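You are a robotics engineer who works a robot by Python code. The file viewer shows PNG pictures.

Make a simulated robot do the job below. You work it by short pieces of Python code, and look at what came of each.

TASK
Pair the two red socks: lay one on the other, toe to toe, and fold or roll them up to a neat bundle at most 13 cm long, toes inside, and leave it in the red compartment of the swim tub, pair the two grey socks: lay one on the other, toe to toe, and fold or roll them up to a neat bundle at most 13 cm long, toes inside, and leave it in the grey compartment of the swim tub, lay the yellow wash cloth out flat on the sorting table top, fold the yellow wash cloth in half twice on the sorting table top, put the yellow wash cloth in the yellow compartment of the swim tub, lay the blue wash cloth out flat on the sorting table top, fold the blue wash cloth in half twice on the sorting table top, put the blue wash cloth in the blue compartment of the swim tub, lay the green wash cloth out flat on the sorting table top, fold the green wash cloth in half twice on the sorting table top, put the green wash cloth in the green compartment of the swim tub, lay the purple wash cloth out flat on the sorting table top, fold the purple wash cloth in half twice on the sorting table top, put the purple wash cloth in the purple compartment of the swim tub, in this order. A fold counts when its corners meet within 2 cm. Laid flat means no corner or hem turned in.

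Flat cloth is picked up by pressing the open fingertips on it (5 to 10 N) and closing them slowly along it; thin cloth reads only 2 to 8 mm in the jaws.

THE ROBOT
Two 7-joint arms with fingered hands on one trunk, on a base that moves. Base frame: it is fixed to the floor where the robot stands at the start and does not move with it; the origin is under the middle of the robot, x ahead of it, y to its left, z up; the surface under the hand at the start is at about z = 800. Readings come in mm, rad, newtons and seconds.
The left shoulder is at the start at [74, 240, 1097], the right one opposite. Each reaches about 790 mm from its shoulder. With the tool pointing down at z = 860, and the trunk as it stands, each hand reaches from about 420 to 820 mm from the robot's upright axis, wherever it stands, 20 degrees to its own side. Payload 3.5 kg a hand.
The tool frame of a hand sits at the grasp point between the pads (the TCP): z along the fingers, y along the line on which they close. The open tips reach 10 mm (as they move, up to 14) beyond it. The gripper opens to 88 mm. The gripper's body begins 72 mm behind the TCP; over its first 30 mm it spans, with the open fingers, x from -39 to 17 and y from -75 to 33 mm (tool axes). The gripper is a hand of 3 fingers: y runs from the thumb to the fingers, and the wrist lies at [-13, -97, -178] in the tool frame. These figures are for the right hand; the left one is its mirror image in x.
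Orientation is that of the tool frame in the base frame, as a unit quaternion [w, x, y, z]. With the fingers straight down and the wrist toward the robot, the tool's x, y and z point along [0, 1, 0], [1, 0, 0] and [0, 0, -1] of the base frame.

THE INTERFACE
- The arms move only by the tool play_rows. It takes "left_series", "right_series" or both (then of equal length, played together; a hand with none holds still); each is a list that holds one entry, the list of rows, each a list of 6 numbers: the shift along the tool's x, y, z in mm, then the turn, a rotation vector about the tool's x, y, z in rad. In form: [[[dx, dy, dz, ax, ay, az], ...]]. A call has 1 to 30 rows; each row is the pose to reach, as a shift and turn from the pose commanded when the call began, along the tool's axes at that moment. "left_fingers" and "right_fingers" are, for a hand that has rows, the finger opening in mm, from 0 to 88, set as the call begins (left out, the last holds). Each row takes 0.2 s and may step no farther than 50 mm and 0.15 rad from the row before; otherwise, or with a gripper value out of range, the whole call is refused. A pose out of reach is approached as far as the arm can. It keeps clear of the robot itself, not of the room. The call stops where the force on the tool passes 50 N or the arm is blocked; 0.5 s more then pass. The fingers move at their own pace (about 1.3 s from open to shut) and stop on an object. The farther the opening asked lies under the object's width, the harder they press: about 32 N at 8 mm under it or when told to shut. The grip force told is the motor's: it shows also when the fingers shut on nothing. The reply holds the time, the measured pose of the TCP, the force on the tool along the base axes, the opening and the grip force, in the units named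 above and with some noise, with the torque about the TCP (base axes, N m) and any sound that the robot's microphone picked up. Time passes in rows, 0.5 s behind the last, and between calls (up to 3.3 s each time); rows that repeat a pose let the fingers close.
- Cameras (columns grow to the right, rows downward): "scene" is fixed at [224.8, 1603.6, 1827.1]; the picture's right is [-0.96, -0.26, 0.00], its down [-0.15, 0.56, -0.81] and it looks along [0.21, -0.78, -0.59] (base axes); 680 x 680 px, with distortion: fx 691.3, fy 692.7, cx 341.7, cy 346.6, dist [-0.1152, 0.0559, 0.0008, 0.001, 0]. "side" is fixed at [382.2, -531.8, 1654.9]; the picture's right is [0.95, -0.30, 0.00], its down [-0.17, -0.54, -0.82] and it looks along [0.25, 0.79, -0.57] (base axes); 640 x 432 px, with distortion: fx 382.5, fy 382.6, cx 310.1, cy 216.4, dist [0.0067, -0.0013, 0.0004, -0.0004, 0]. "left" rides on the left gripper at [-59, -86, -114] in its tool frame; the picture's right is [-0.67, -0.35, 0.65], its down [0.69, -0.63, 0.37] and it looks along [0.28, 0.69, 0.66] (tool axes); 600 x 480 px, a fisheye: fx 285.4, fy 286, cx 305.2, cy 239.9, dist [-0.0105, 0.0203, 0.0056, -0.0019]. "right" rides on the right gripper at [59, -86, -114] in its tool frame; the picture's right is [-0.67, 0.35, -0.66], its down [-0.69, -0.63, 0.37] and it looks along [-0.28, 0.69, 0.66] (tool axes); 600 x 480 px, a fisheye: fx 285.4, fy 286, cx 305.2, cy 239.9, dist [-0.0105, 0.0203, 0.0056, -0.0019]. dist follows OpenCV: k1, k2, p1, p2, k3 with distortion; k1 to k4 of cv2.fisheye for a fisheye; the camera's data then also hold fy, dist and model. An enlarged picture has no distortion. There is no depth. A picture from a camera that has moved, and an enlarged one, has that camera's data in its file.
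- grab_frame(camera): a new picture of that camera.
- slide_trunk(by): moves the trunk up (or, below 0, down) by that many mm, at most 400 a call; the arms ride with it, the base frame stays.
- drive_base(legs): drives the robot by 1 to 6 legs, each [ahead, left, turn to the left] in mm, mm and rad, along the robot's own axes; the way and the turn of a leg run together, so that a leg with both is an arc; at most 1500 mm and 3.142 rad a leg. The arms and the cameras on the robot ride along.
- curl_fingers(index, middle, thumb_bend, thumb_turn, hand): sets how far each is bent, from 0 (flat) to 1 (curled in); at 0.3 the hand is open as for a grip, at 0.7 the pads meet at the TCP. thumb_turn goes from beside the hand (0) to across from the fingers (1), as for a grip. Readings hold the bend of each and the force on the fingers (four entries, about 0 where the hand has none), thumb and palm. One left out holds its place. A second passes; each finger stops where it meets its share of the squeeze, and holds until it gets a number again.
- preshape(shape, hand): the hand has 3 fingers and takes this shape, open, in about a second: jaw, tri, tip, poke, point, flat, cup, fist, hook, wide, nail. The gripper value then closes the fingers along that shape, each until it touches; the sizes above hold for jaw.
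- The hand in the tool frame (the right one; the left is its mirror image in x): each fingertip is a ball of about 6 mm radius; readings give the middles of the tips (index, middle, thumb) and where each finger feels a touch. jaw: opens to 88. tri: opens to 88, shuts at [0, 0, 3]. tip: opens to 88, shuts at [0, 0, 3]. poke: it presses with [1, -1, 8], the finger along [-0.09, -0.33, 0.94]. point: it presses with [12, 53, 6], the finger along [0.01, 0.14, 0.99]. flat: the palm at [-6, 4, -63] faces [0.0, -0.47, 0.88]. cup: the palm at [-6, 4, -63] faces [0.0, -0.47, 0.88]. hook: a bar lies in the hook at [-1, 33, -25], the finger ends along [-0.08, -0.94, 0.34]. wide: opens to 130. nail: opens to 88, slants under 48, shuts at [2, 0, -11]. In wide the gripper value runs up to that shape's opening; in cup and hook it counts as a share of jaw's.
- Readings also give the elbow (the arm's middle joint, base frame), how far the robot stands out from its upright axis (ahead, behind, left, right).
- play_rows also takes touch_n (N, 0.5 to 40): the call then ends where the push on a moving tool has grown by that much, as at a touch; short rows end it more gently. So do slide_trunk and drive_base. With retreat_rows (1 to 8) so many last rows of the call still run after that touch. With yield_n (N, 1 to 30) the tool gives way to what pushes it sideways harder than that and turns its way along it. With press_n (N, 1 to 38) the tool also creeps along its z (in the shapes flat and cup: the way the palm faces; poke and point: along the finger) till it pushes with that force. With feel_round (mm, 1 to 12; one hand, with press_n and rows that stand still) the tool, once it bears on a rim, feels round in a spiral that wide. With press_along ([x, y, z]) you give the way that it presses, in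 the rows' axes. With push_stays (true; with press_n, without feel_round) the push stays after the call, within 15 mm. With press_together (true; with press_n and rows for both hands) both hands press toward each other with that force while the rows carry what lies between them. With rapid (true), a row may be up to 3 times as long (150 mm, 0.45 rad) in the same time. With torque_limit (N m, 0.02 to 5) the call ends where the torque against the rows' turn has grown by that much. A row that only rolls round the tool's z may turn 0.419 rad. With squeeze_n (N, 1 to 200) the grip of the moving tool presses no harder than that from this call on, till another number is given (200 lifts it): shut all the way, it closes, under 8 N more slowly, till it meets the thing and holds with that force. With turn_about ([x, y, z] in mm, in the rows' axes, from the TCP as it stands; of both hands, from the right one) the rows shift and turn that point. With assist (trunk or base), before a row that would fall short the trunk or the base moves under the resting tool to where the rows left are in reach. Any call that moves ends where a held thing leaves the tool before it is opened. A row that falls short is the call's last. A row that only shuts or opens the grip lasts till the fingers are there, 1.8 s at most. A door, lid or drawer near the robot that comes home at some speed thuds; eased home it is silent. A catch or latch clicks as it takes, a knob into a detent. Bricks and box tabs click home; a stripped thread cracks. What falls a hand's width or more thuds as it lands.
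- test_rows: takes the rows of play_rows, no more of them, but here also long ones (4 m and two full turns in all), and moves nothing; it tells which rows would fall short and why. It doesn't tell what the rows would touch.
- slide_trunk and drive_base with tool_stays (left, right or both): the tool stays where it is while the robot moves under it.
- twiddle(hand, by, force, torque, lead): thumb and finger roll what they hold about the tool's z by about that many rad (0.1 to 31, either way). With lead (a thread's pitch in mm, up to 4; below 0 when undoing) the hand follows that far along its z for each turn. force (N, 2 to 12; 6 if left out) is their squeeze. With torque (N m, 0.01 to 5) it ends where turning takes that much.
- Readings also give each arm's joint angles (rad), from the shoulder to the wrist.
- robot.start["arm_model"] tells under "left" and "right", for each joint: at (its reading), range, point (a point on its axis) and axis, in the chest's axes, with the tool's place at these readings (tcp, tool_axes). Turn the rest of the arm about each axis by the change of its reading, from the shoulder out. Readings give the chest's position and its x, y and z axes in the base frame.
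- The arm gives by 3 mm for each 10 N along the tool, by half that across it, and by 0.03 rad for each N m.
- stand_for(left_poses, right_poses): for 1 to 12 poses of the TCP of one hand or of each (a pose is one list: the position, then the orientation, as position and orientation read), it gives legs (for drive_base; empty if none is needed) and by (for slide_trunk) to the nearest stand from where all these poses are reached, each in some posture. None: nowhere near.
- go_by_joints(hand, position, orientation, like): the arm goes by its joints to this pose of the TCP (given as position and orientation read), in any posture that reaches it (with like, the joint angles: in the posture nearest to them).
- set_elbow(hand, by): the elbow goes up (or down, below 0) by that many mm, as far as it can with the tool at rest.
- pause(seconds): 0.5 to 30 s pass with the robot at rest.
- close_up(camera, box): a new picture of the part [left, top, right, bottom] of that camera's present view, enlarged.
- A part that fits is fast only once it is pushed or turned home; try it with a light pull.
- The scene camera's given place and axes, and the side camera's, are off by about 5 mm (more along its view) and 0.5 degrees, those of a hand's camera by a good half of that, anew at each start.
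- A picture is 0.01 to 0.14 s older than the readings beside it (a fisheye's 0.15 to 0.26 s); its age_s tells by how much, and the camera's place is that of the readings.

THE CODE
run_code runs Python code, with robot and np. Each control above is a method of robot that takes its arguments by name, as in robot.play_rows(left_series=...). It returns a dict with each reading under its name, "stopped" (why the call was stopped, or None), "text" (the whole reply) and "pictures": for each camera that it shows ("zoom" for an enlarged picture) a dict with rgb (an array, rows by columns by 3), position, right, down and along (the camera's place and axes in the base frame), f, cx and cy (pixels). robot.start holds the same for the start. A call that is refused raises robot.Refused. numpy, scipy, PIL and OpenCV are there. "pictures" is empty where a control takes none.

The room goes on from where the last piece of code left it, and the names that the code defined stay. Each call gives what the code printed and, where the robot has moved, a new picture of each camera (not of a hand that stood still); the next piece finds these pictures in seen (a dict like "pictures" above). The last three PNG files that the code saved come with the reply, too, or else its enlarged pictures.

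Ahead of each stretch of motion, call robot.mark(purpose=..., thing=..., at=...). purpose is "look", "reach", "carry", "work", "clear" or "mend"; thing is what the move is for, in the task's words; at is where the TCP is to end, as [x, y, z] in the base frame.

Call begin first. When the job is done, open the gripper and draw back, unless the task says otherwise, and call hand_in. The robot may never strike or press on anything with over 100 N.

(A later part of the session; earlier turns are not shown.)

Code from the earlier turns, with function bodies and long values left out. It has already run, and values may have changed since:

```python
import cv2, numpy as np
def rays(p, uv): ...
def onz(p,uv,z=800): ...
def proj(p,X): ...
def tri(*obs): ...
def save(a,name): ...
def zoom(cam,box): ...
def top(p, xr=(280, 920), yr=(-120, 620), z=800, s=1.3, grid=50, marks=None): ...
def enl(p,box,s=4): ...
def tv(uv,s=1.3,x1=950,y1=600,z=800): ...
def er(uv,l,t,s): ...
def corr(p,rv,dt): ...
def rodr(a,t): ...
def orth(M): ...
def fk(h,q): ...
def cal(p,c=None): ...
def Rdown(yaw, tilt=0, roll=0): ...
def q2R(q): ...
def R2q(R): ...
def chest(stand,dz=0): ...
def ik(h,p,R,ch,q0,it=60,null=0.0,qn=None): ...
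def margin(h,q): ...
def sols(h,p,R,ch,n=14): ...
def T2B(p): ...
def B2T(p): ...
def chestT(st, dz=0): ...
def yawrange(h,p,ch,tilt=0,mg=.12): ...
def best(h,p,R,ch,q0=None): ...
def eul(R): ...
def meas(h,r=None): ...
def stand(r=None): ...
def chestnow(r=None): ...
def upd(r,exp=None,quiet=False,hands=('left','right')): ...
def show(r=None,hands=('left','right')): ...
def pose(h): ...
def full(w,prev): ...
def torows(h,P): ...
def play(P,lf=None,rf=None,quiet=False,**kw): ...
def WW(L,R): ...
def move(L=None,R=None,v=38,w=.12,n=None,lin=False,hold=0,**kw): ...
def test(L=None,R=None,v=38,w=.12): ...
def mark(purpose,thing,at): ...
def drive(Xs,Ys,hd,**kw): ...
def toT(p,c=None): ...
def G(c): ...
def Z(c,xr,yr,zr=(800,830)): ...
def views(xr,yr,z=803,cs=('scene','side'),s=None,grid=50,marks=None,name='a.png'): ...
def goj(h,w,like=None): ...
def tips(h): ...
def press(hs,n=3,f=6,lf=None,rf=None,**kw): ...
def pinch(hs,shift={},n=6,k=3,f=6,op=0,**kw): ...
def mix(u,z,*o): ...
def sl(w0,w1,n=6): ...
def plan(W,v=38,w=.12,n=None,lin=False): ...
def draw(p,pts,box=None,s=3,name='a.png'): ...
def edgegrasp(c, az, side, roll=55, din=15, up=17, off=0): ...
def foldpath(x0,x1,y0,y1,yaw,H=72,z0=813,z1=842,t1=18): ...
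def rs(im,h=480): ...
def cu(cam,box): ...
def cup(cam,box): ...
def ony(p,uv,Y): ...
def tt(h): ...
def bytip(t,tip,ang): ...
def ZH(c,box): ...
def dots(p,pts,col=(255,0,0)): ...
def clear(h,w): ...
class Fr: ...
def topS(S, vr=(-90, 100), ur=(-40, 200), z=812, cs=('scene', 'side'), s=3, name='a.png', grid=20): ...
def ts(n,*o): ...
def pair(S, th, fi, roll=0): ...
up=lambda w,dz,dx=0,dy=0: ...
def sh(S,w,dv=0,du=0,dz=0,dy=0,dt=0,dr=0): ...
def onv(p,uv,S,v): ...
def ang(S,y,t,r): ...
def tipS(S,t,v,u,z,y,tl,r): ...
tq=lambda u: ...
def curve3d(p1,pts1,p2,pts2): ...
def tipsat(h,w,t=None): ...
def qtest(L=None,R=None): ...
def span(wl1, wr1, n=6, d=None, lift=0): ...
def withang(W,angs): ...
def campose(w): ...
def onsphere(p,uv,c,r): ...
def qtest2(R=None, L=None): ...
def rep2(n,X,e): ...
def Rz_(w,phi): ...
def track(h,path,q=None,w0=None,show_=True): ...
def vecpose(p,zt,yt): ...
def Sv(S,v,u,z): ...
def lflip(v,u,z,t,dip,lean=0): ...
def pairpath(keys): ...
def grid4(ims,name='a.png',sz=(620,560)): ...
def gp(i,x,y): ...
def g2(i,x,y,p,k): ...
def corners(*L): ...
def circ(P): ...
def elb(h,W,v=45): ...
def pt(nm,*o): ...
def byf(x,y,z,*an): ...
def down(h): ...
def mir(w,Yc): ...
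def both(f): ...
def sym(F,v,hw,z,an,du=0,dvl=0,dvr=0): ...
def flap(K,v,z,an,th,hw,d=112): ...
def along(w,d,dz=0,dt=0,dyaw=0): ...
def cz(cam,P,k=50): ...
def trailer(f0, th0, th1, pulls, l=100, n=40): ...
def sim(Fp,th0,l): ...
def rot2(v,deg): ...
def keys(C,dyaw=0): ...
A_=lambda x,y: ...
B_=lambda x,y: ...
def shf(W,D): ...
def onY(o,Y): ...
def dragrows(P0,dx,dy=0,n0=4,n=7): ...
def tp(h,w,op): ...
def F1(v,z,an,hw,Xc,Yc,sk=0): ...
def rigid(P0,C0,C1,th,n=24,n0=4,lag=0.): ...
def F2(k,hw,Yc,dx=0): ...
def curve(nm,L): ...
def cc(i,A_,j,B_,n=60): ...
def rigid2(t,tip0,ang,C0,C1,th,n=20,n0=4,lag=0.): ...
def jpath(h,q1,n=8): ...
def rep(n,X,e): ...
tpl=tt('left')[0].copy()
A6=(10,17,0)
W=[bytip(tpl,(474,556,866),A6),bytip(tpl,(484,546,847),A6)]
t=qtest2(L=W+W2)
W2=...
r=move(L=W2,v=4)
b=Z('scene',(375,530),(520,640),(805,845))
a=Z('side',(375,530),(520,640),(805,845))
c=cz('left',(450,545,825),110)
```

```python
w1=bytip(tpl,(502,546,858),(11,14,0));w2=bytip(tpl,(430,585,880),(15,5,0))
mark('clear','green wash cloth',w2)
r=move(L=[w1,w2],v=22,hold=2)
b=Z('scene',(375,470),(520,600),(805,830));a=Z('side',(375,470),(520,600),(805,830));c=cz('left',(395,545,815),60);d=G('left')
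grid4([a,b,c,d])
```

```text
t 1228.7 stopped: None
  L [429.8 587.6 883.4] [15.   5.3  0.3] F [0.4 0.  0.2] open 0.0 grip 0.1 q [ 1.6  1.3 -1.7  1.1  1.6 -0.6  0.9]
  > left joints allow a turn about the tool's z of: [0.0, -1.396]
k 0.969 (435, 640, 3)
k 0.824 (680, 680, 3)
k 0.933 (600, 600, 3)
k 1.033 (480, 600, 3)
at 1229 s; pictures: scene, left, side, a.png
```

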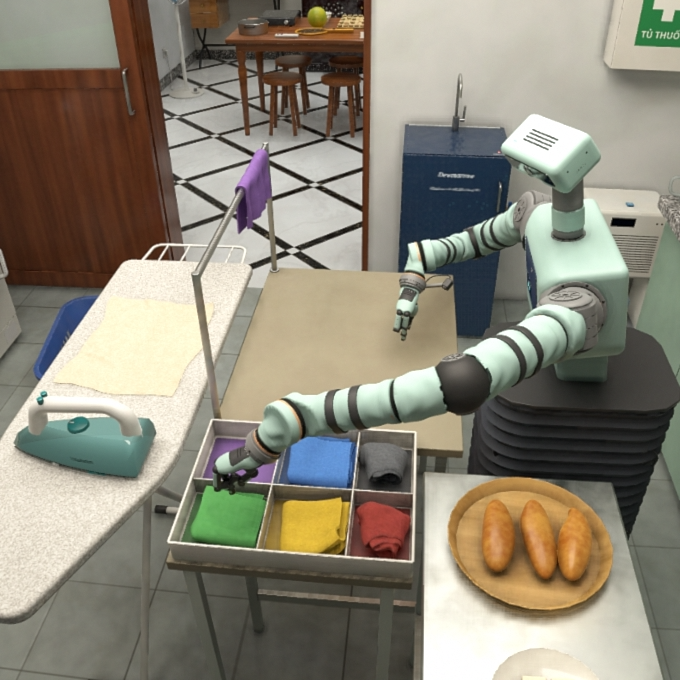

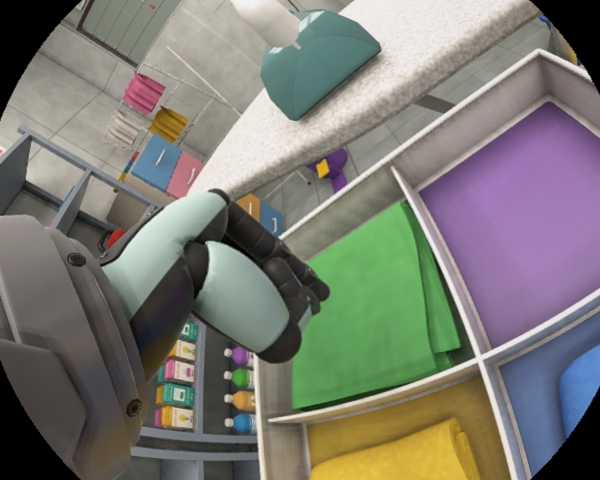

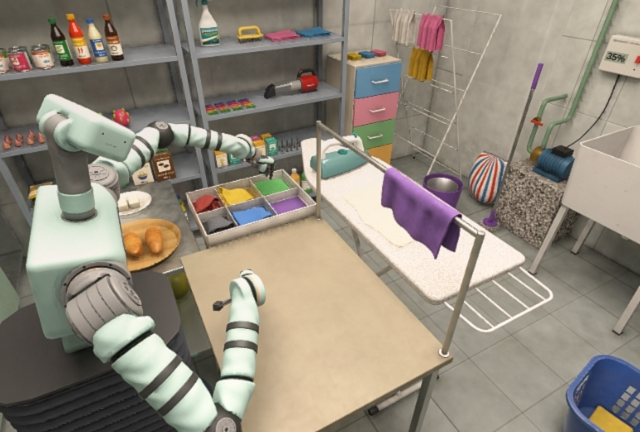

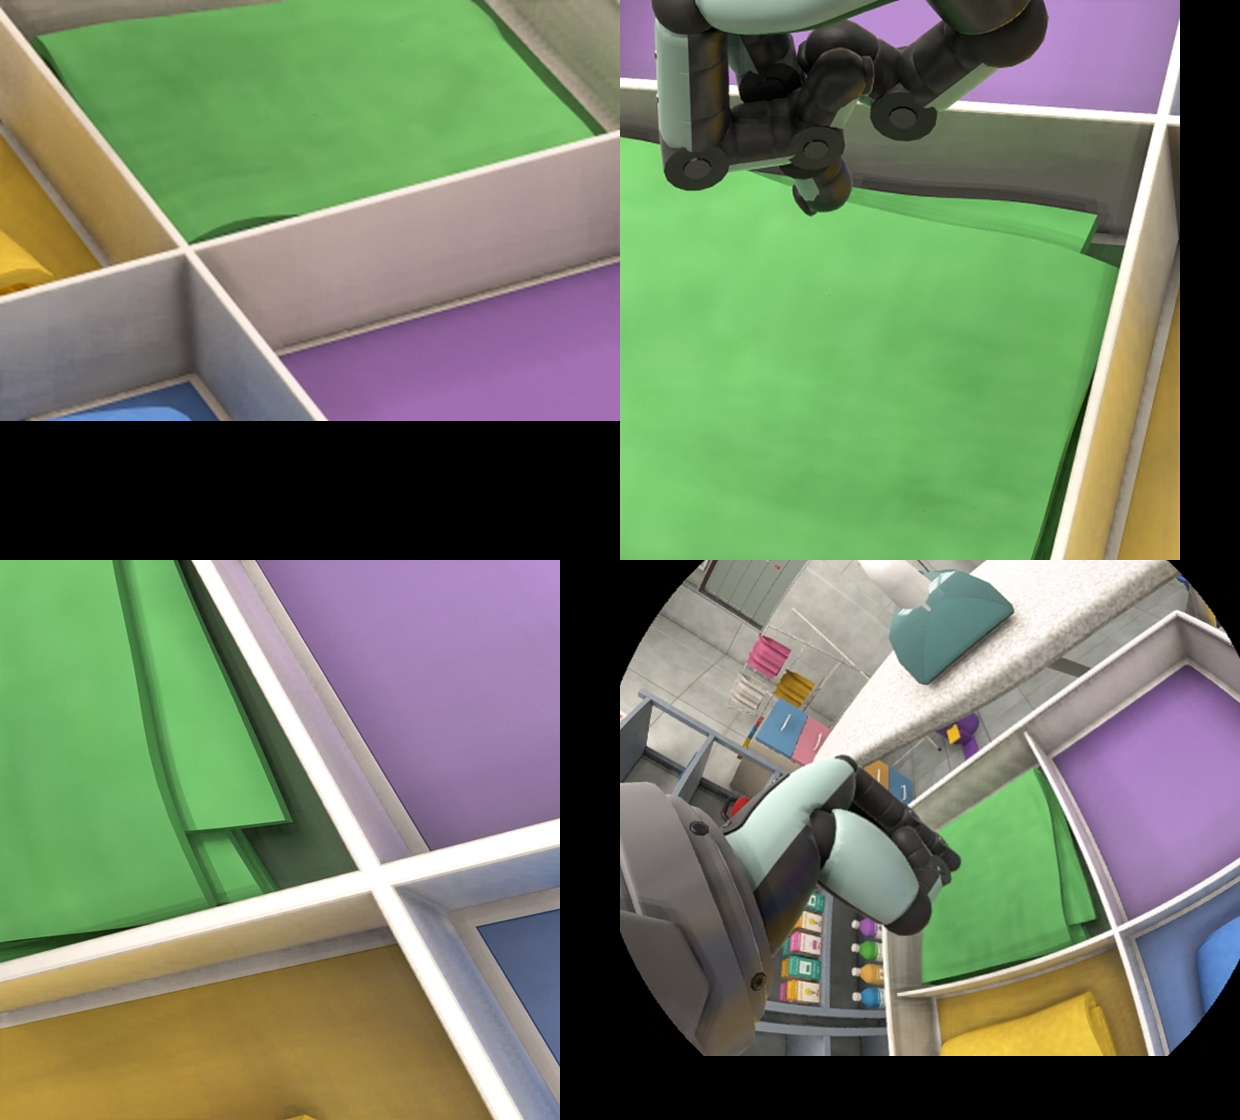

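```python
KS=[.969,.824,.933,1.033]
pt('T1',gp(1,1119,267),gp(2,219,905))
pt('T2',gp(1,1096,214),gp(2,290,821))
pt('cross',gp(1,1161,120),gp(2,375,876),gp(0,187,248))
print(b['position'],c['position'])
for z in (815,820,825,830):print(z,onz(*gp(1,1119,267),z).round(),onz(*gp(2,219,905),z).round(),onz(*gp(1,1096,214),z).round(),onz(*gp(2,290,821),z).round())
b2=Z('scene',(372,400),(530,570),(808,828));c2=cz('left',(382,548,818),26)
grid4([b2,c2],name='b.png')
```

```text
T1 [378. 553. 819.] [0.1, 0.1]
T2 [387. 537. 817.] [0.5, 0.5]
cross [372. 527. 839.] [0.7, 1.3, 0.7]
[ 148.5 1409.2 1829.2] [351.9 504.9 990.2]
815 [379. 550. 815.] [378. 554. 815.] [387. 535. 815.] [388. 537. 815.]
820 [378. 554. 820.] [378. 553. 820.] [386. 539. 820.] [387. 536. 820.]
825 [376. 558. 825.] [377. 551. 825.] [384. 544. 825.] [386. 535. 825.]
830 [375. 563. 830.] [376. 550. 830.] [383. 548. 830.] [385. 534. 830.]
k 0.824 (680, 680, 3)
k 0.933 (600, 600, 3)
at 1229 s; pictures: b.png
```

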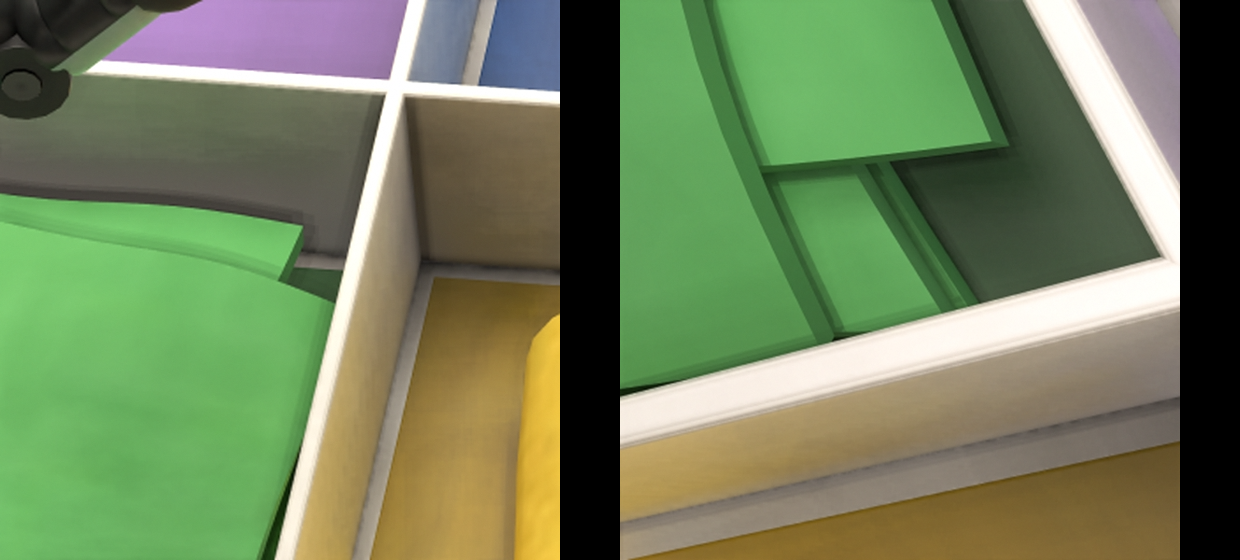

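```python
a,b,c,d=b2,c2,None,None;KS=[.824,.933,1,1]
T1=pt('T1',gp(0,336,303),gp(1,815,342));T2=pt('T2',gp(0,303,226),gp(1,993,142))
print(np.linalg.norm(T1-T2),np.linalg.norm((T1-T2)[:2]))
for nm,uv,z in (('T1',(822,343),818),('T2',(1000,144),814),('T3',(948,318),809),('T4',(975,310),805)):print(nm,onz(*gp(1,*uv),z).round(1))
```

```text
T1 [377. 554. 820.] [0.2, 0.2]
T2 [387. 537. 817.] [0.8, 0.8]
19.710056006917917 19.51127606937501
T1 [377.8 554.5 818. ]
T2 [387.9 537.5 814. ]
T3 [378.7 547.5 809. ]
T4 [379.4 546.3 805. ]
at 1229 s; pictures: none, as the robot has not moved
```

```python
a=Z('side',(470,530),(520,600),(805,840));b=Z('scene',(440,530),(525,680),(805,835));c=cz('left',(495,545,818),34);d=cz('left',(445,590,818),120)
grid4([a,b,c,d]);KS=[min(620/p['rgb'].shape[1],560/p['rgb'].shape[0]) for p in (a,b,c,d)]
```

```text
k 0.969 (435, 640, 3)
k 0.824 (680, 680, 3)
k 0.933 (600, 600, 3)
k 0.933 (600, 600, 3)
at 1229 s; pictures: a.png
```

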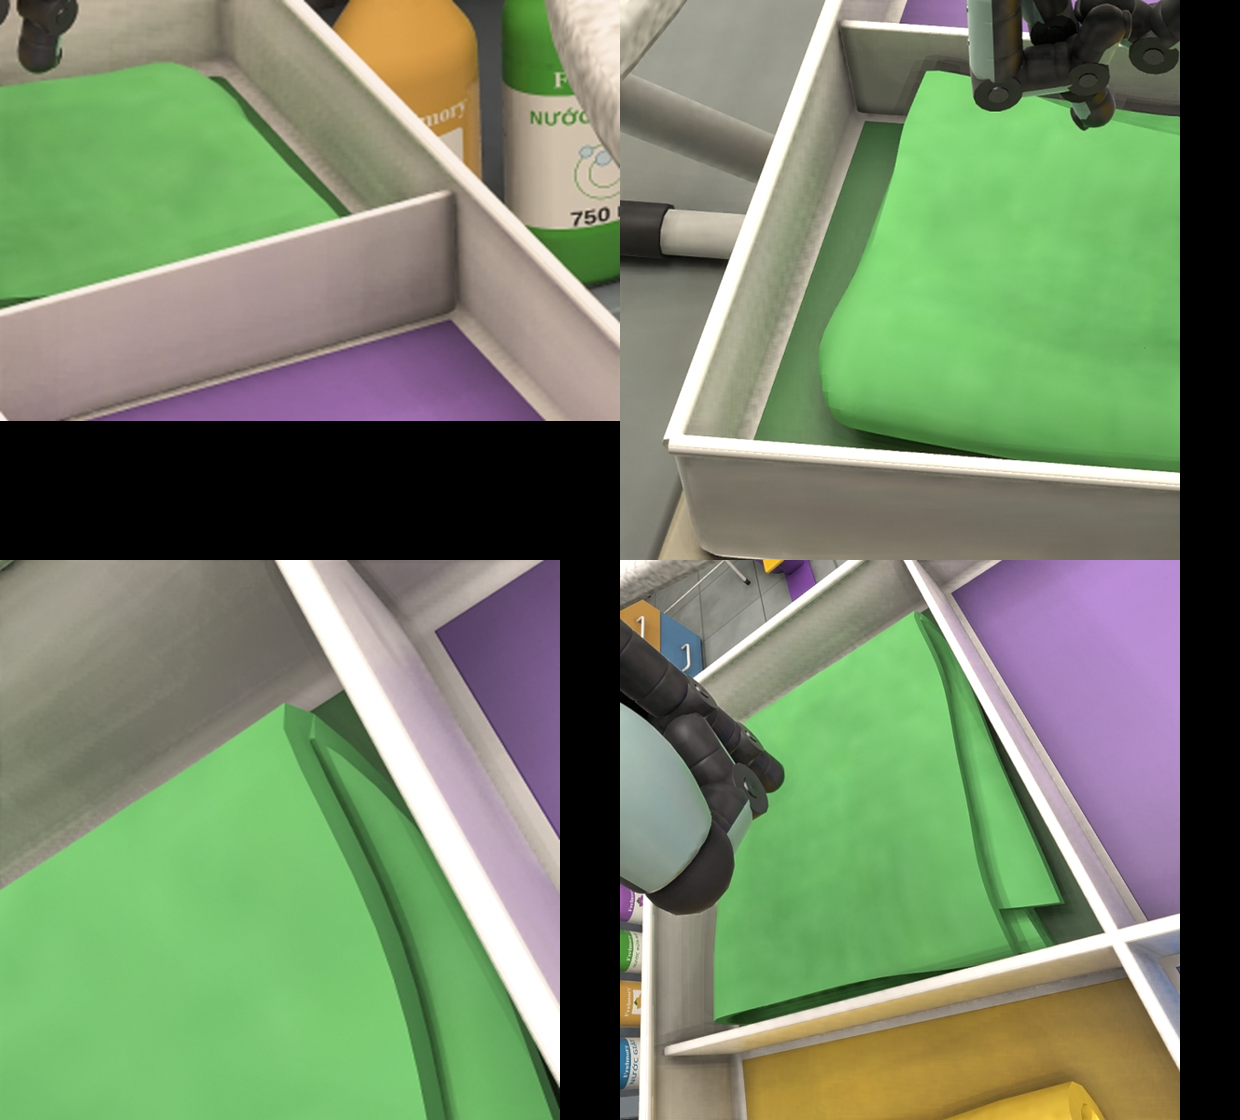

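```python
A7=(15,5,0)
w1=bytip(tpl,(404,545,852),A7);w2=bytip(tpl,(402,542,826),A7)
mark('work','green wash cloth',w2)
r=move(L=[w1,w2],v=20,hold=2)
print(tt('left'),tips('left'))
c=cz('left',(395,545,815),60);b=Z('scene',(375,470),(520,600),(805,830));grid4([b,c])
```

```text
t 1230.6 stopped: None
  L [402.4 544.9 829.4] [15.   5.3  0.3] F [ 0.2  0.3 -0.3] open 0.0 grip 0.2 q [ 1.5  1.3 -1.8  1.3  1.2 -0.6  1.4]
  > left joints allow a turn about the tool's z of: [0.175, -1.571]
[[ -2.1   0.    2.3]
 [  7.   -3.2 -40. ]
 [ -5.7  -2.8 -35.3]] [[403.2 543.  827.1]
 [394.  549.7 869. ]
 [398.1 537.7 864.3]]
k 0.824 (680, 680, 3)
k 0.933 (600, 600, 3)
at 1231 s; pictures: scene, left, side, a.png
```

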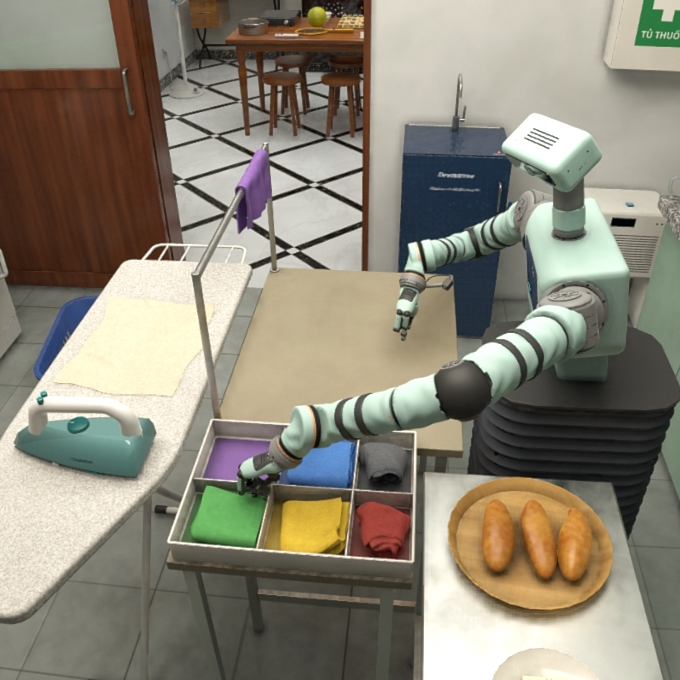

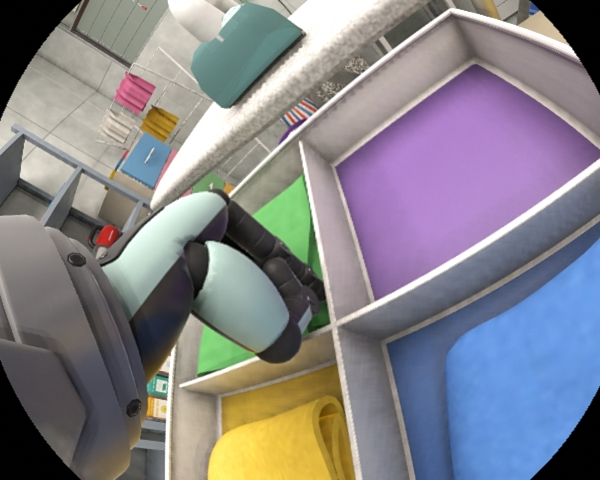

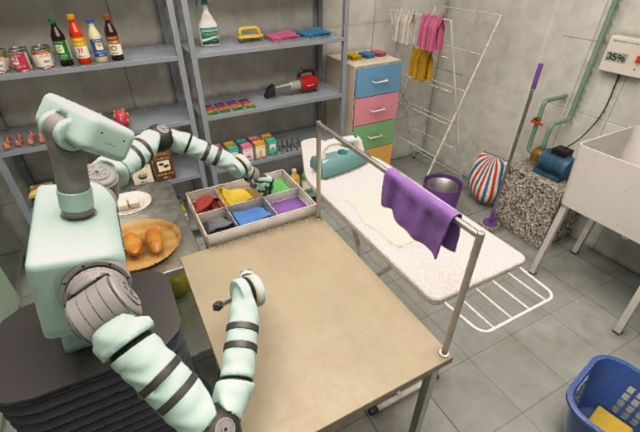

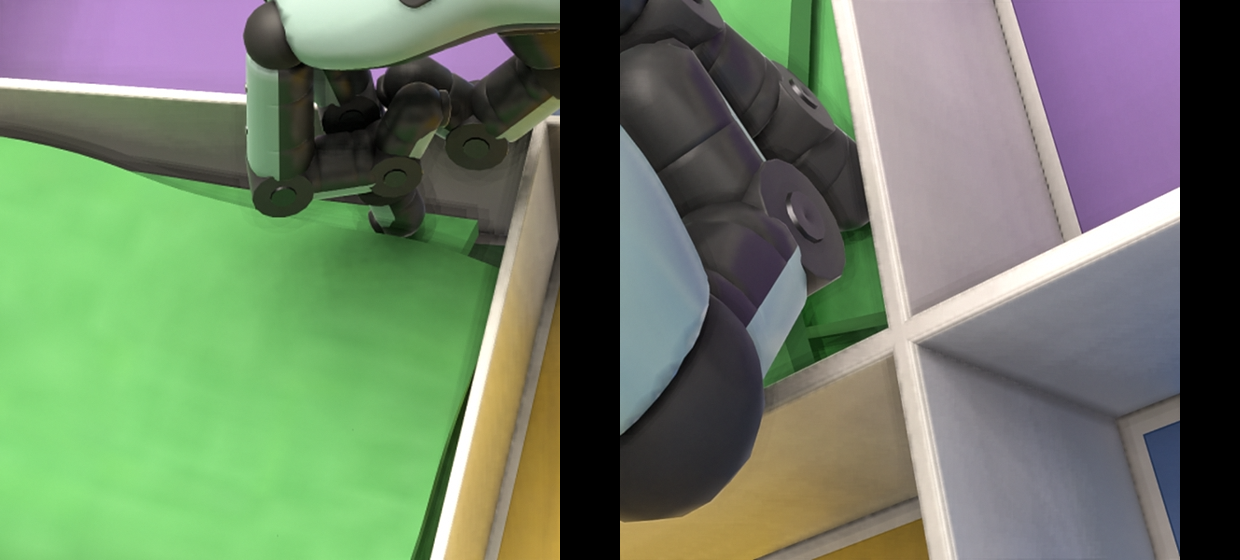

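```python
P0=pose('left')
r=play({'left':dragrows(P0,-14,1.5,n0=6,n=7)},press_n=1.3,press_along=down('left'))
print(tips('left')[0])
b=Z('scene',(375,470),(520,600),(805,830));c=cz('left',(395,545,815),60);grid4([b,c])
```

```text
t 1233.3 stopped: None
  L [388.3 545.6 826.1] [15.   5.2  0.2] F [ 2.7 -0.3  2.6] open 0.0 grip 0.0 q [ 1.5  1.3 -1.8  1.4  1.1 -0.6  1.4]
  > left joints allow a turn about the tool's z of: [0.175, -1.745]
[389.1 543.6 823.8]
k 0.824 (680, 680, 3)
k 0.933 (600, 600, 3)
at 1234 s; pictures: scene, left, side, a.png
```

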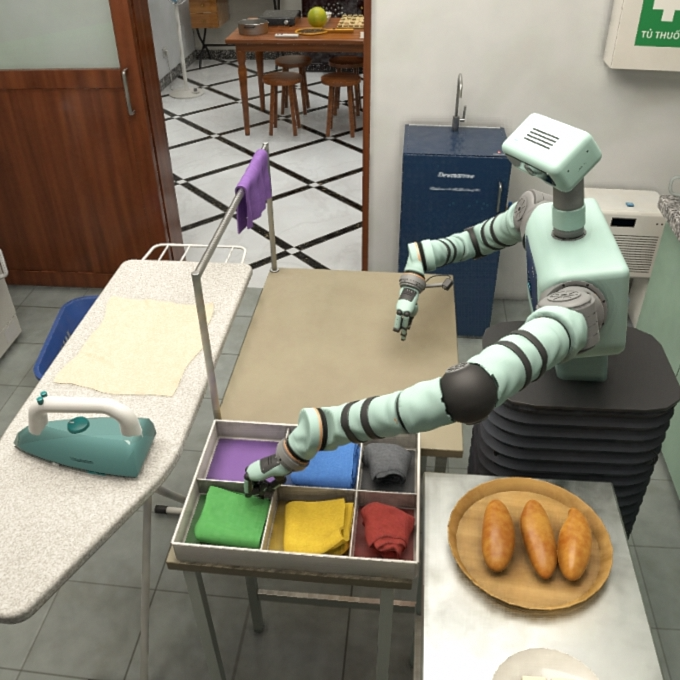

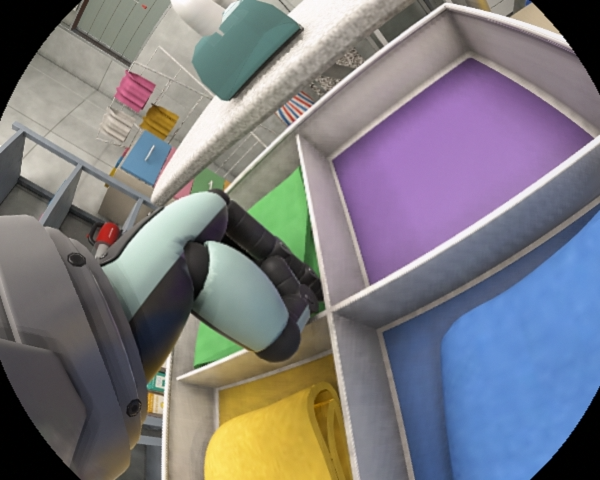

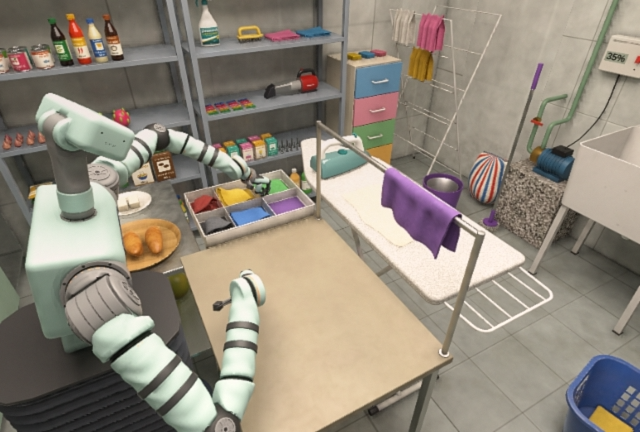

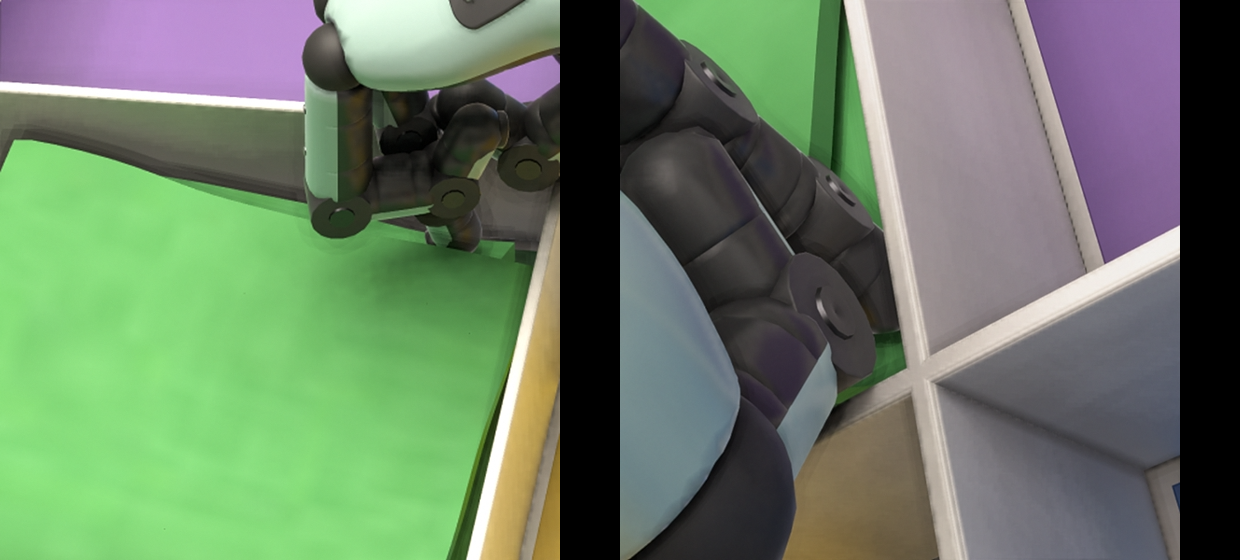

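```python
p=pose('left');w1=up(tuple(p),14,1,0);w2=bytip(tpl,(424,585,880),(15,5,0))
mark('clear','green wash cloth',w2)
r=move(L=[w1,up(tuple(p),34,6,4),w2],v=16,hold=2)
a=Z('scene',(366,394),(530,570),(808,828));b=cz('left',(376,548,818),26);c=Z('scene',(365,520),(520,680),(805,830));d=G('left')
grid4([a,b,c,d]);KS=[min(620/p['rgb'].shape[1],560/p['rgb'].shape[0]) for p in (a,b,c,d)]
```

```text
t 1235.5 stopped: None
  L [422.6 586.2 881.3] [14.9  5.2  0.2] F [-0.7 -0.5  0.3] open 0.0 grip 0.1 q [ 1.6  1.3 -1.8  1.2  1.5 -0.6  0.9]
  > left joints allow a turn about the tool's z of: [0.0, -1.396]
k 0.824 (680, 680, 3)
k 0.933 (600, 600, 3)
k 0.824 (680, 680, 3)
k 1.033 (480, 600, 3)
at 1236 s; pictures: scene, left, side, a.png
```

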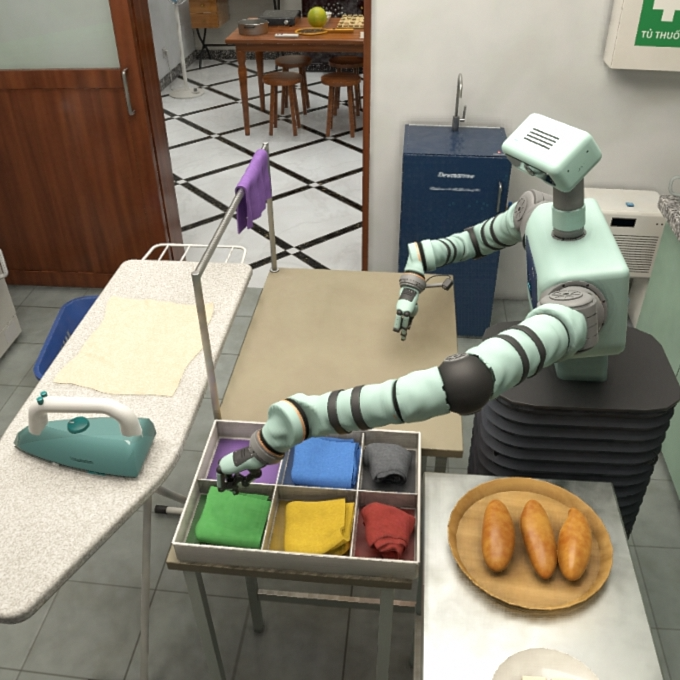

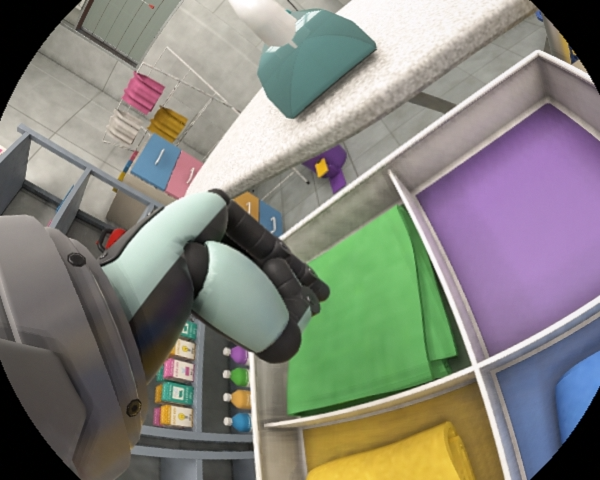

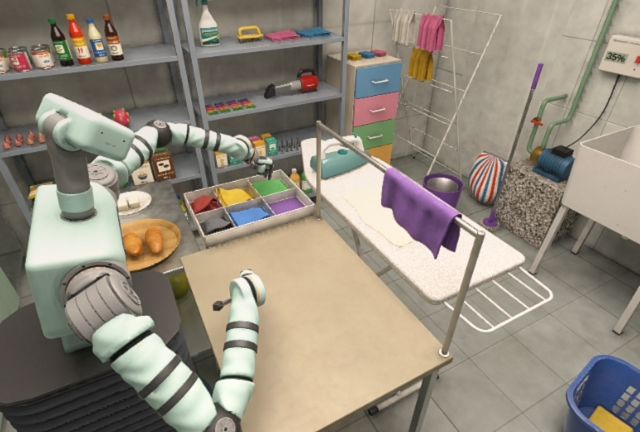

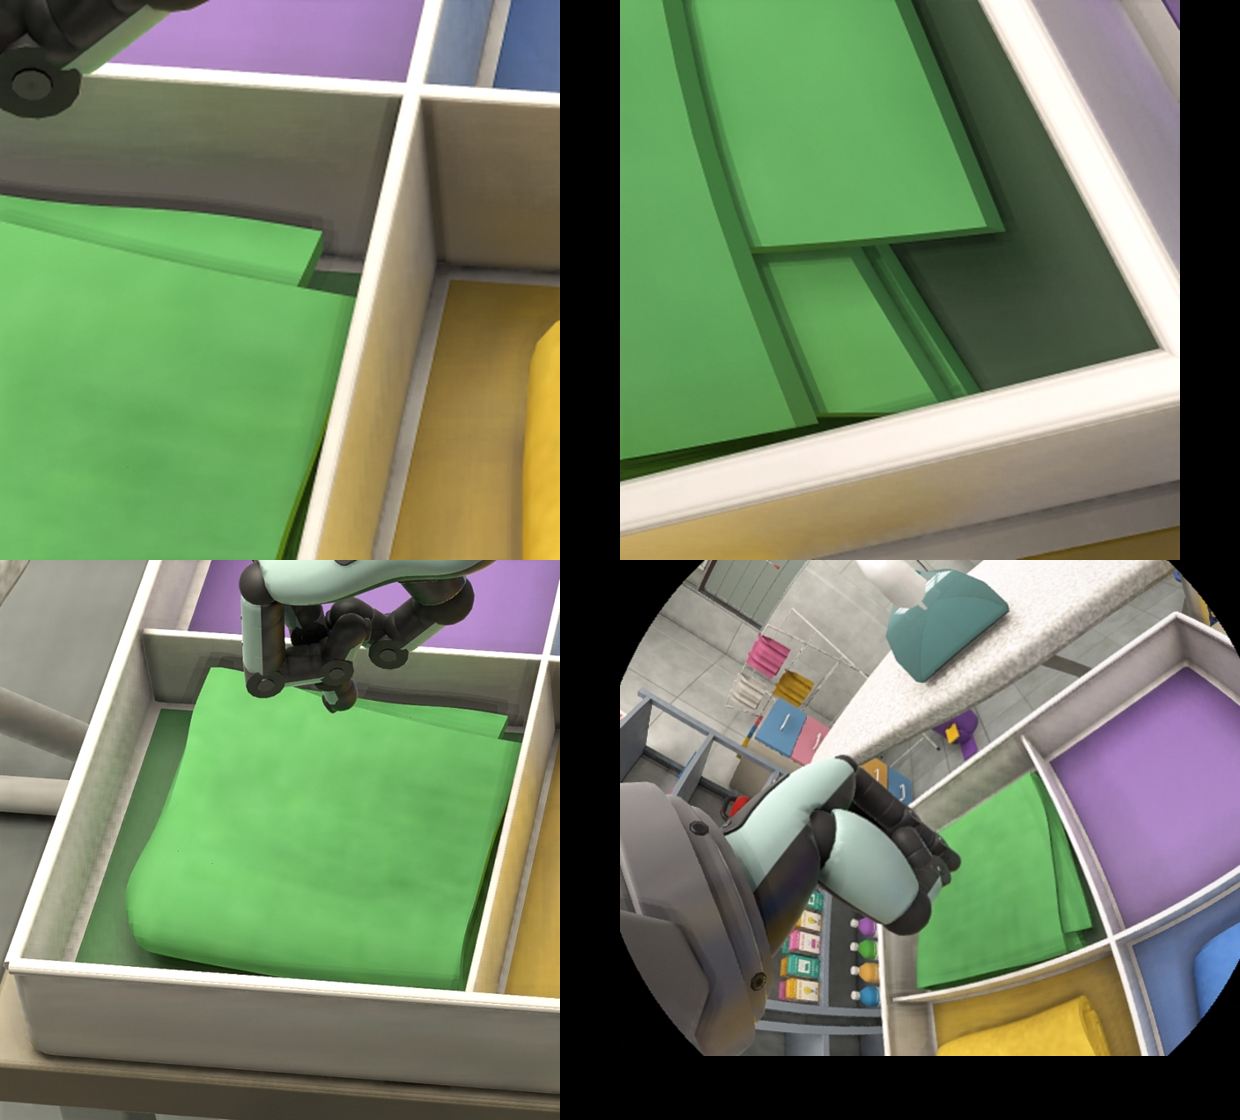

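```python
T1=pt('T1',gp(0,355,297),gp(1,792,426));T2=pt('T2',gp(0,322,231),gp(1,987,227))
print(np.linalg.norm(T1-T2),np.linalg.norm((T1-T2)[:2]))
for nm,uv,z in (('T1',(804,425),T1[2]-2.2),('T2',(996,229),T2[2]-2.2),('T3',(945,403),809),('T4',(975,395),805)):print(nm,onz(*gp(1,*uv),z).round(1))
pt('cross',gp(0,413,90),gp(3,1113,939))
```

```text
T1 [367. 557. 824.] [0.7, 0.7]
T2 [376. 540. 819.] [0.3, 0.3]
19.811430018676234 19.135282627013687
T1 [366.6 556.8 821.8]
T2 [376.  540.1 816.7]
T3 [367.6 550.4 809. ]
T4 [368.1 549.2 805. ]
cross [363. 528. 839.] [0.5, 0.5]
at 1236 s; pictures: none, as the robot has not moved
```

```python
a=Z('scene',(450,510),(525,570),(812,838));b=cz('left',(482,543,822),28);c=Z('side',(440,520),(530,680),(812,840));d=cz('left',(372,620,820),70)
grid4([a,b,c,d]);KS=[min(620/p['rgb'].shape[1],560/p['rgb'].shape[0]) for p in (a,b,c,d)]
```

```text
k 0.824 (680, 680, 3)
k 0.933 (600, 600, 3)
k 0.969 (435, 640, 3)
k 0.933 (600, 600, 3)
at 1236 s; pictures: a.png
```

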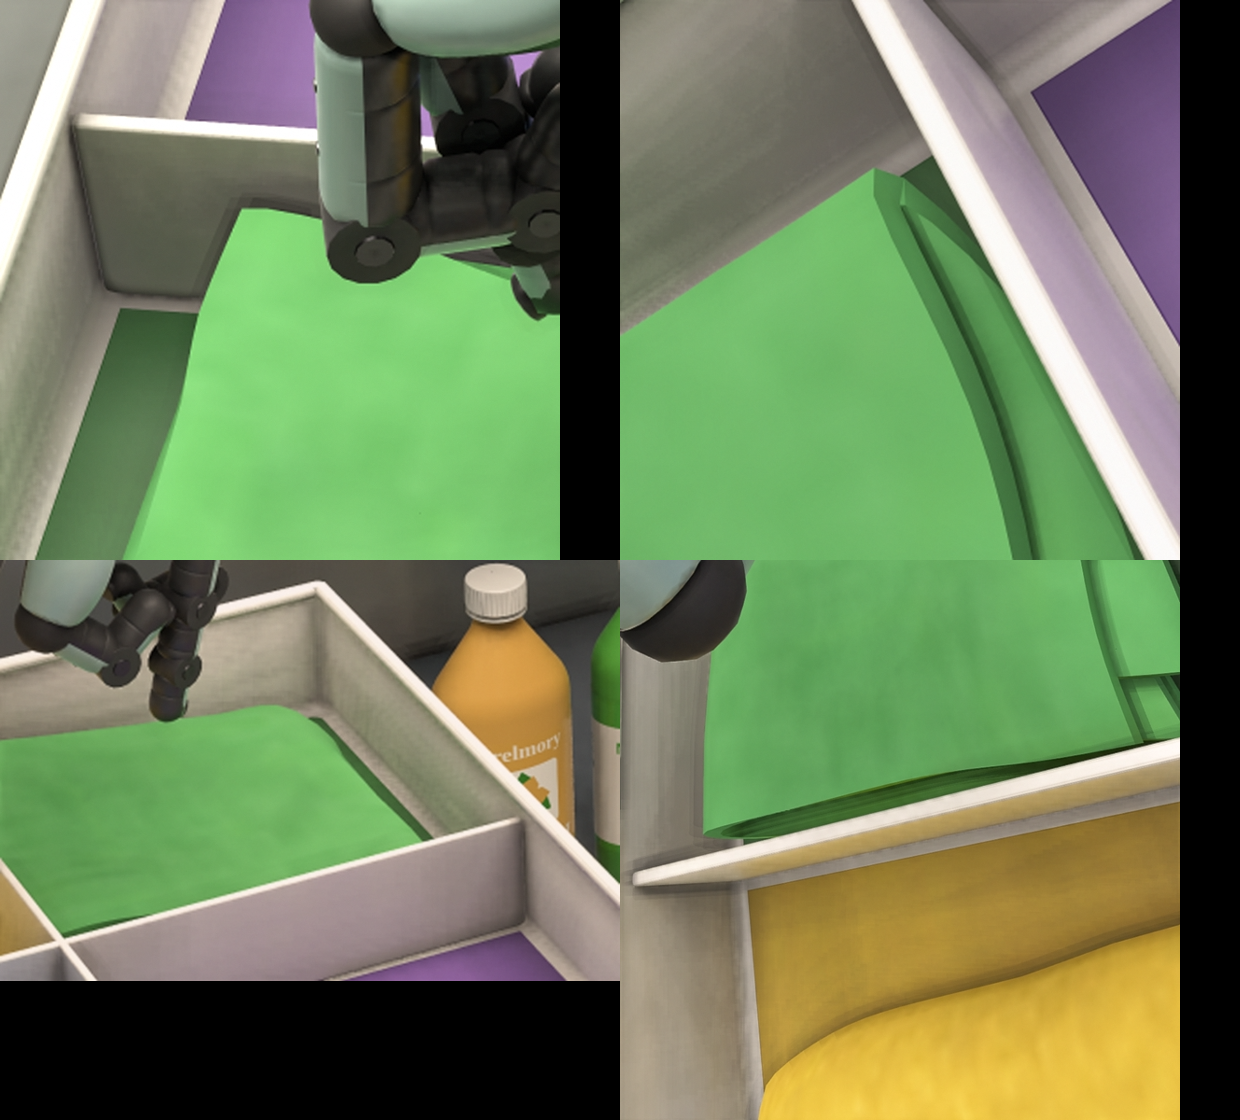

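```python
C=pt('crease',gp(0,241,208),gp(1,876,170));print(np.linalg.norm(C-T1),np.linalg.norm(C-T2))
for uv in [(876,205),(935,320),(985,430),(1012,550)]:print('T1 edge',onz(*gp(1,*uv),825).round())
for uv in [(905,205),(985,275),(1075,430),(1135,550)]:print('T2 edge',onz(*gp(1,*uv),818).round())
for uv in [(704,833),(800,809),(950,770),(1135,741)]:print('T1 near',onz(*gp(3,*uv),824).round())
print('wall',onz(*gp(3,640,878),839).round())
```

```text
crease [490. 537. 830.] [0.3, 0.3]
124.26244822201792 114.1026662632372
T1 edge [490. 540. 825.]
T1 edge [474. 540. 825.]
T1 edge [460. 540. 825.]
T1 edge [448. 542. 825.]
T2 edge [494. 539. 818.]
T2 edge [481. 535. 818.]
T2 edge [460. 534. 818.]
T2 edge [446. 534. 818.]
T1 near [370. 674. 824.]
T1 near [370. 640. 824.]
T1 near [370. 597. 824.]
T1 near [367. 557. 824.]
wall [362. 683. 839.]
at 1236 s; pictures: none, as the robot has not moved
```

```python
a=Z('side',(490,550),(-290,-20),(1050,1195));b=Z('scene',(490,550),(-290,-20),(1050,1195))
grid4([a,b]);KS=[min(620/p['rgb'].shape[1],560/p['rgb'].shape[0]) for p in (a,b)]
```

```text
k 0.969 (435, 640, 3)
k 0.824 (680, 680, 3)
at 1236 s; pictures: a.png
```

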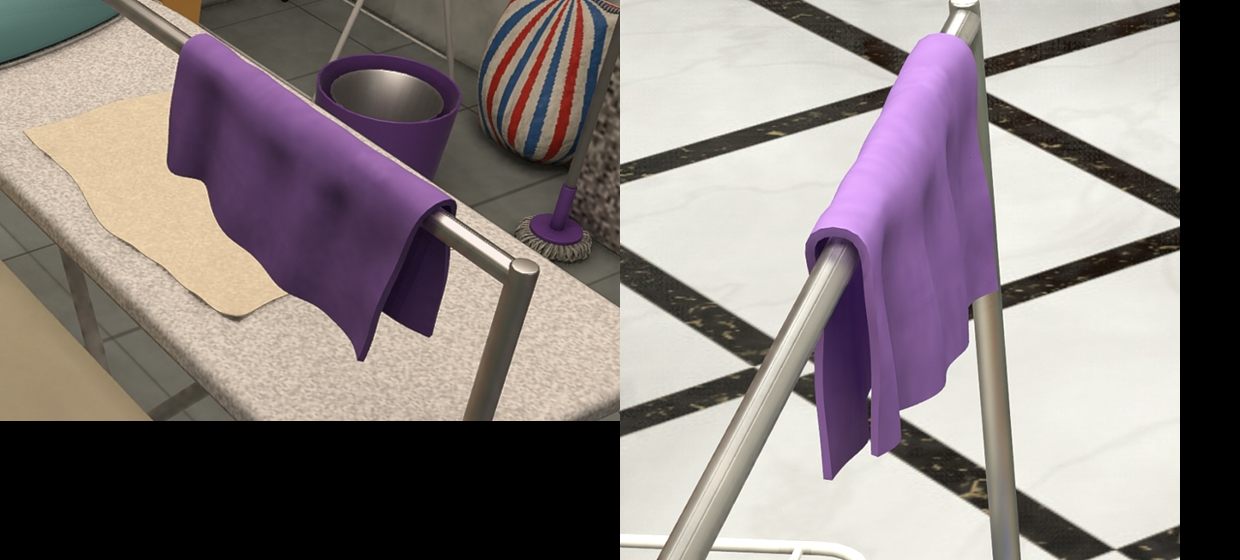

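```python
NL=pt('NL',gp(0,171,169),gp(1,876,456));NR=pt('NR',gp(0,361,360),gp(1,997,293))
pt('top L',gp(0,190,38),gp(1,835,227));pt('top R',gp(0,440,200),gp(1,945,35))
pt('hem a',gp(0,223,232),gp(1,945,390));pt('hem b',gp(0,275,282),gp(1,967,345));pt('hem c',gp(0,203,180),gp(1,900,410));pt('hem d',gp(0,322,309),gp(1,973,304))
print('far R',onY(gp(0,431,337),-277).round(),onY(gp(0,431,337),-285).round(),'far L',onY(gp(1,828,479),-45).round(),onY(gp(1,828,479),-50).round())
print(stand())
```

```text
NL [ 515.  -39. 1082.] [2.1, 2.1]
NR [ 503. -260. 1065.] [0.6, 0.6]
top L [ 522.  -37. 1192.] [4.0, 4.0]
top R [ 522. -274. 1193.] [0.4, 0.4]
hem a [ 501. -120. 1078.] [0.3, 0.3]
hem b [ 501. -178. 1074.] [1.0, 1.0]
hem c [ 514.  -75. 1091.] [1.6, 1.6]
hem d [ 506. -219. 1077.] [0.5, 0.5]
far R [ 543. -277. 1081.] [ 532. -285. 1092.] far L [ 542.  -45. 1068.] [ 543.  -50. 1065.]
[-248.6  119.4   -0.3]
at 1236 s; pictures: none, as the robot has not moved
```

```python
gl=(514,-62,1105,45,0,-75);gr=(505,-237,1088,-45,0,75)
for h,w in (('left',gl),('right',gr)):
    Rm=Rdown(*w[3:]);print(h,'x',Rm[:,0].round(2),'y',Rm[:,1].round(2),'z',Rm[:,2].round(2));print(tp(h,w,32).round());print(clear(h,w))
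    sx=-1 if h=='left' else 1
    pts=np.array([[x*sx,y,z] for x in(-39,17) for y in(-75,33) for z in(-72,-102)]+[[x*sx,y,z] for x in(-24,20) for y in(-57,62) for z in(-109,-40)])@Rm.T+w[:3]
    print('post dist',np.linalg.norm(pts[:,:2]-[525,-337],axis=1).min().round(),'max X',pts[:,0].max().round(),'max z',pts[:,2].max().round())
```

```text
left x [-0.2  0.2 -1. ] y [0.7 0.7 0. ] z [ 0.7 -0.7 -0.3]
[[ 533.  -49. 1109.]
 [ 531.  -47. 1095.]
 [ 500.  -80. 1104.]]
('body low', array([ 404.7,  -58.7, 1086. ]), 'wrist', array([ 321.5,   -6.6, 1138.5]), 'cam', array([ 386.1,  -55.7, 1191.5]))
post dist 269.0 max X 534.0 max z 1153.0
right x [0.2 0.2 1. ] y [ 0.7 -0.7  0. ] z [ 0.7  0.7 -0.3]
[[ 524. -250. 1092.]
 [ 522. -252. 1078.]
 [ 491. -219. 1087.]]
('body low', array([ 395.7, -240.3, 1069. ]), 'wrist', array([ 312.5, -292.4, 1121.5]), 'cam', array([ 377.1, -243.3, 1174.5]))
post dist 26.0 max X 525.0 max z 1136.0
at 1236 s; pictures: none, as the robot has not moved
```

```python
D=np.array([-22,-269.])
rl=(410,-50,1050,45,0,-75);rr=(400,-262,1035,-48,0,75)
WL=[(405,560,925,18,5,-8),(385,400,1010,32,2,-42)]+shf([rl],D);WR=[(190,40,900,52,14,6),(310,25,985,2,6,42)]+shf([rr],D)
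print(WL,WR)
print(qtest2(L=WL,R=WR))
track('left',WL);track('right',WR);elb('left',WL);elb('right',WR)
```

```text
[(405, 560, 925, 18, 5, -8), (385, 400, 1010, 32, 2, -42), (np.float64(432.0), np.float64(219.0), 1050, 45, 0, -75)] [(190, 40, 900, 52, 14, 6), (310, 25, 985, 2, 6, 42), (np.float64(422.0), np.float64(7.0), 1035, -48, 0, 75)]
every row is in reach
[ 1.   1.3 -0.7  1.3  1.4 -1.1  1. ] 0.0 elb [   3.  602. 1084.] z [ 0.1 -0.1 -1. ] y [0.9 0.3 0.1] wr [ 287.  561. 1090.]
[ 0.9  1.2 -0.4  1.8  1.2 -1.2  1.9] 0.0 elb [  -5.  601. 1056.] z [ 0.4 -0.6 -0.7] y [0.8 0.5 0. ] wr [ 231.  456. 1130.]
[ 0.9  0.2 -0.1  1.8  0.3 -1.2  2.1] 0.0 elb [ 43. 375. 900.] z [ 0.7 -0.7 -0.3] y [0.7 0.7 0. ] wr [ 239.  274. 1084.]
[ 0.8  1.  -0.7  2.2  1.3 -1.1  0.6] 0.0 elb [   3. -337.  986.] z [ 0.1  0.2 -1. ] y [0.6 0.8 0.2] wr [ 131.  -87. 1047.]
[ 0.9  0.9 -0.6  2.   1.3 -1.1  1.5] 0.0 elb [  35. -319. 1006.] z [ 0.1  0.7 -0.7] y [1.  0.  0.1] wr [ 205. -108. 1098.]
[ 0.8  0.2 -0.1  1.8  0.2 -1.3  2.1] 0.0 elb [  29. -140.  888.] z [ 0.7  0.7 -0.3] y [ 0.7 -0.7  0. ] wr [ 227.  -38. 1069.]
left elbow lowest [ 43. 375. 900.   0.] end [ 43. 375. 900.   0.] maxerr 0.0 q [ 0.9  0.2 -0.1  1.8  0.3 -1.2  2.1]
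right elbow lowest [  29. -140.  888.    0.] end [  29. -140.  888.    0.] maxerr 0.0 q [ 0.8  0.2 -0.1  1.8  0.2 -1.3  2.1]
at 1236 s; pictures: scene, side
```

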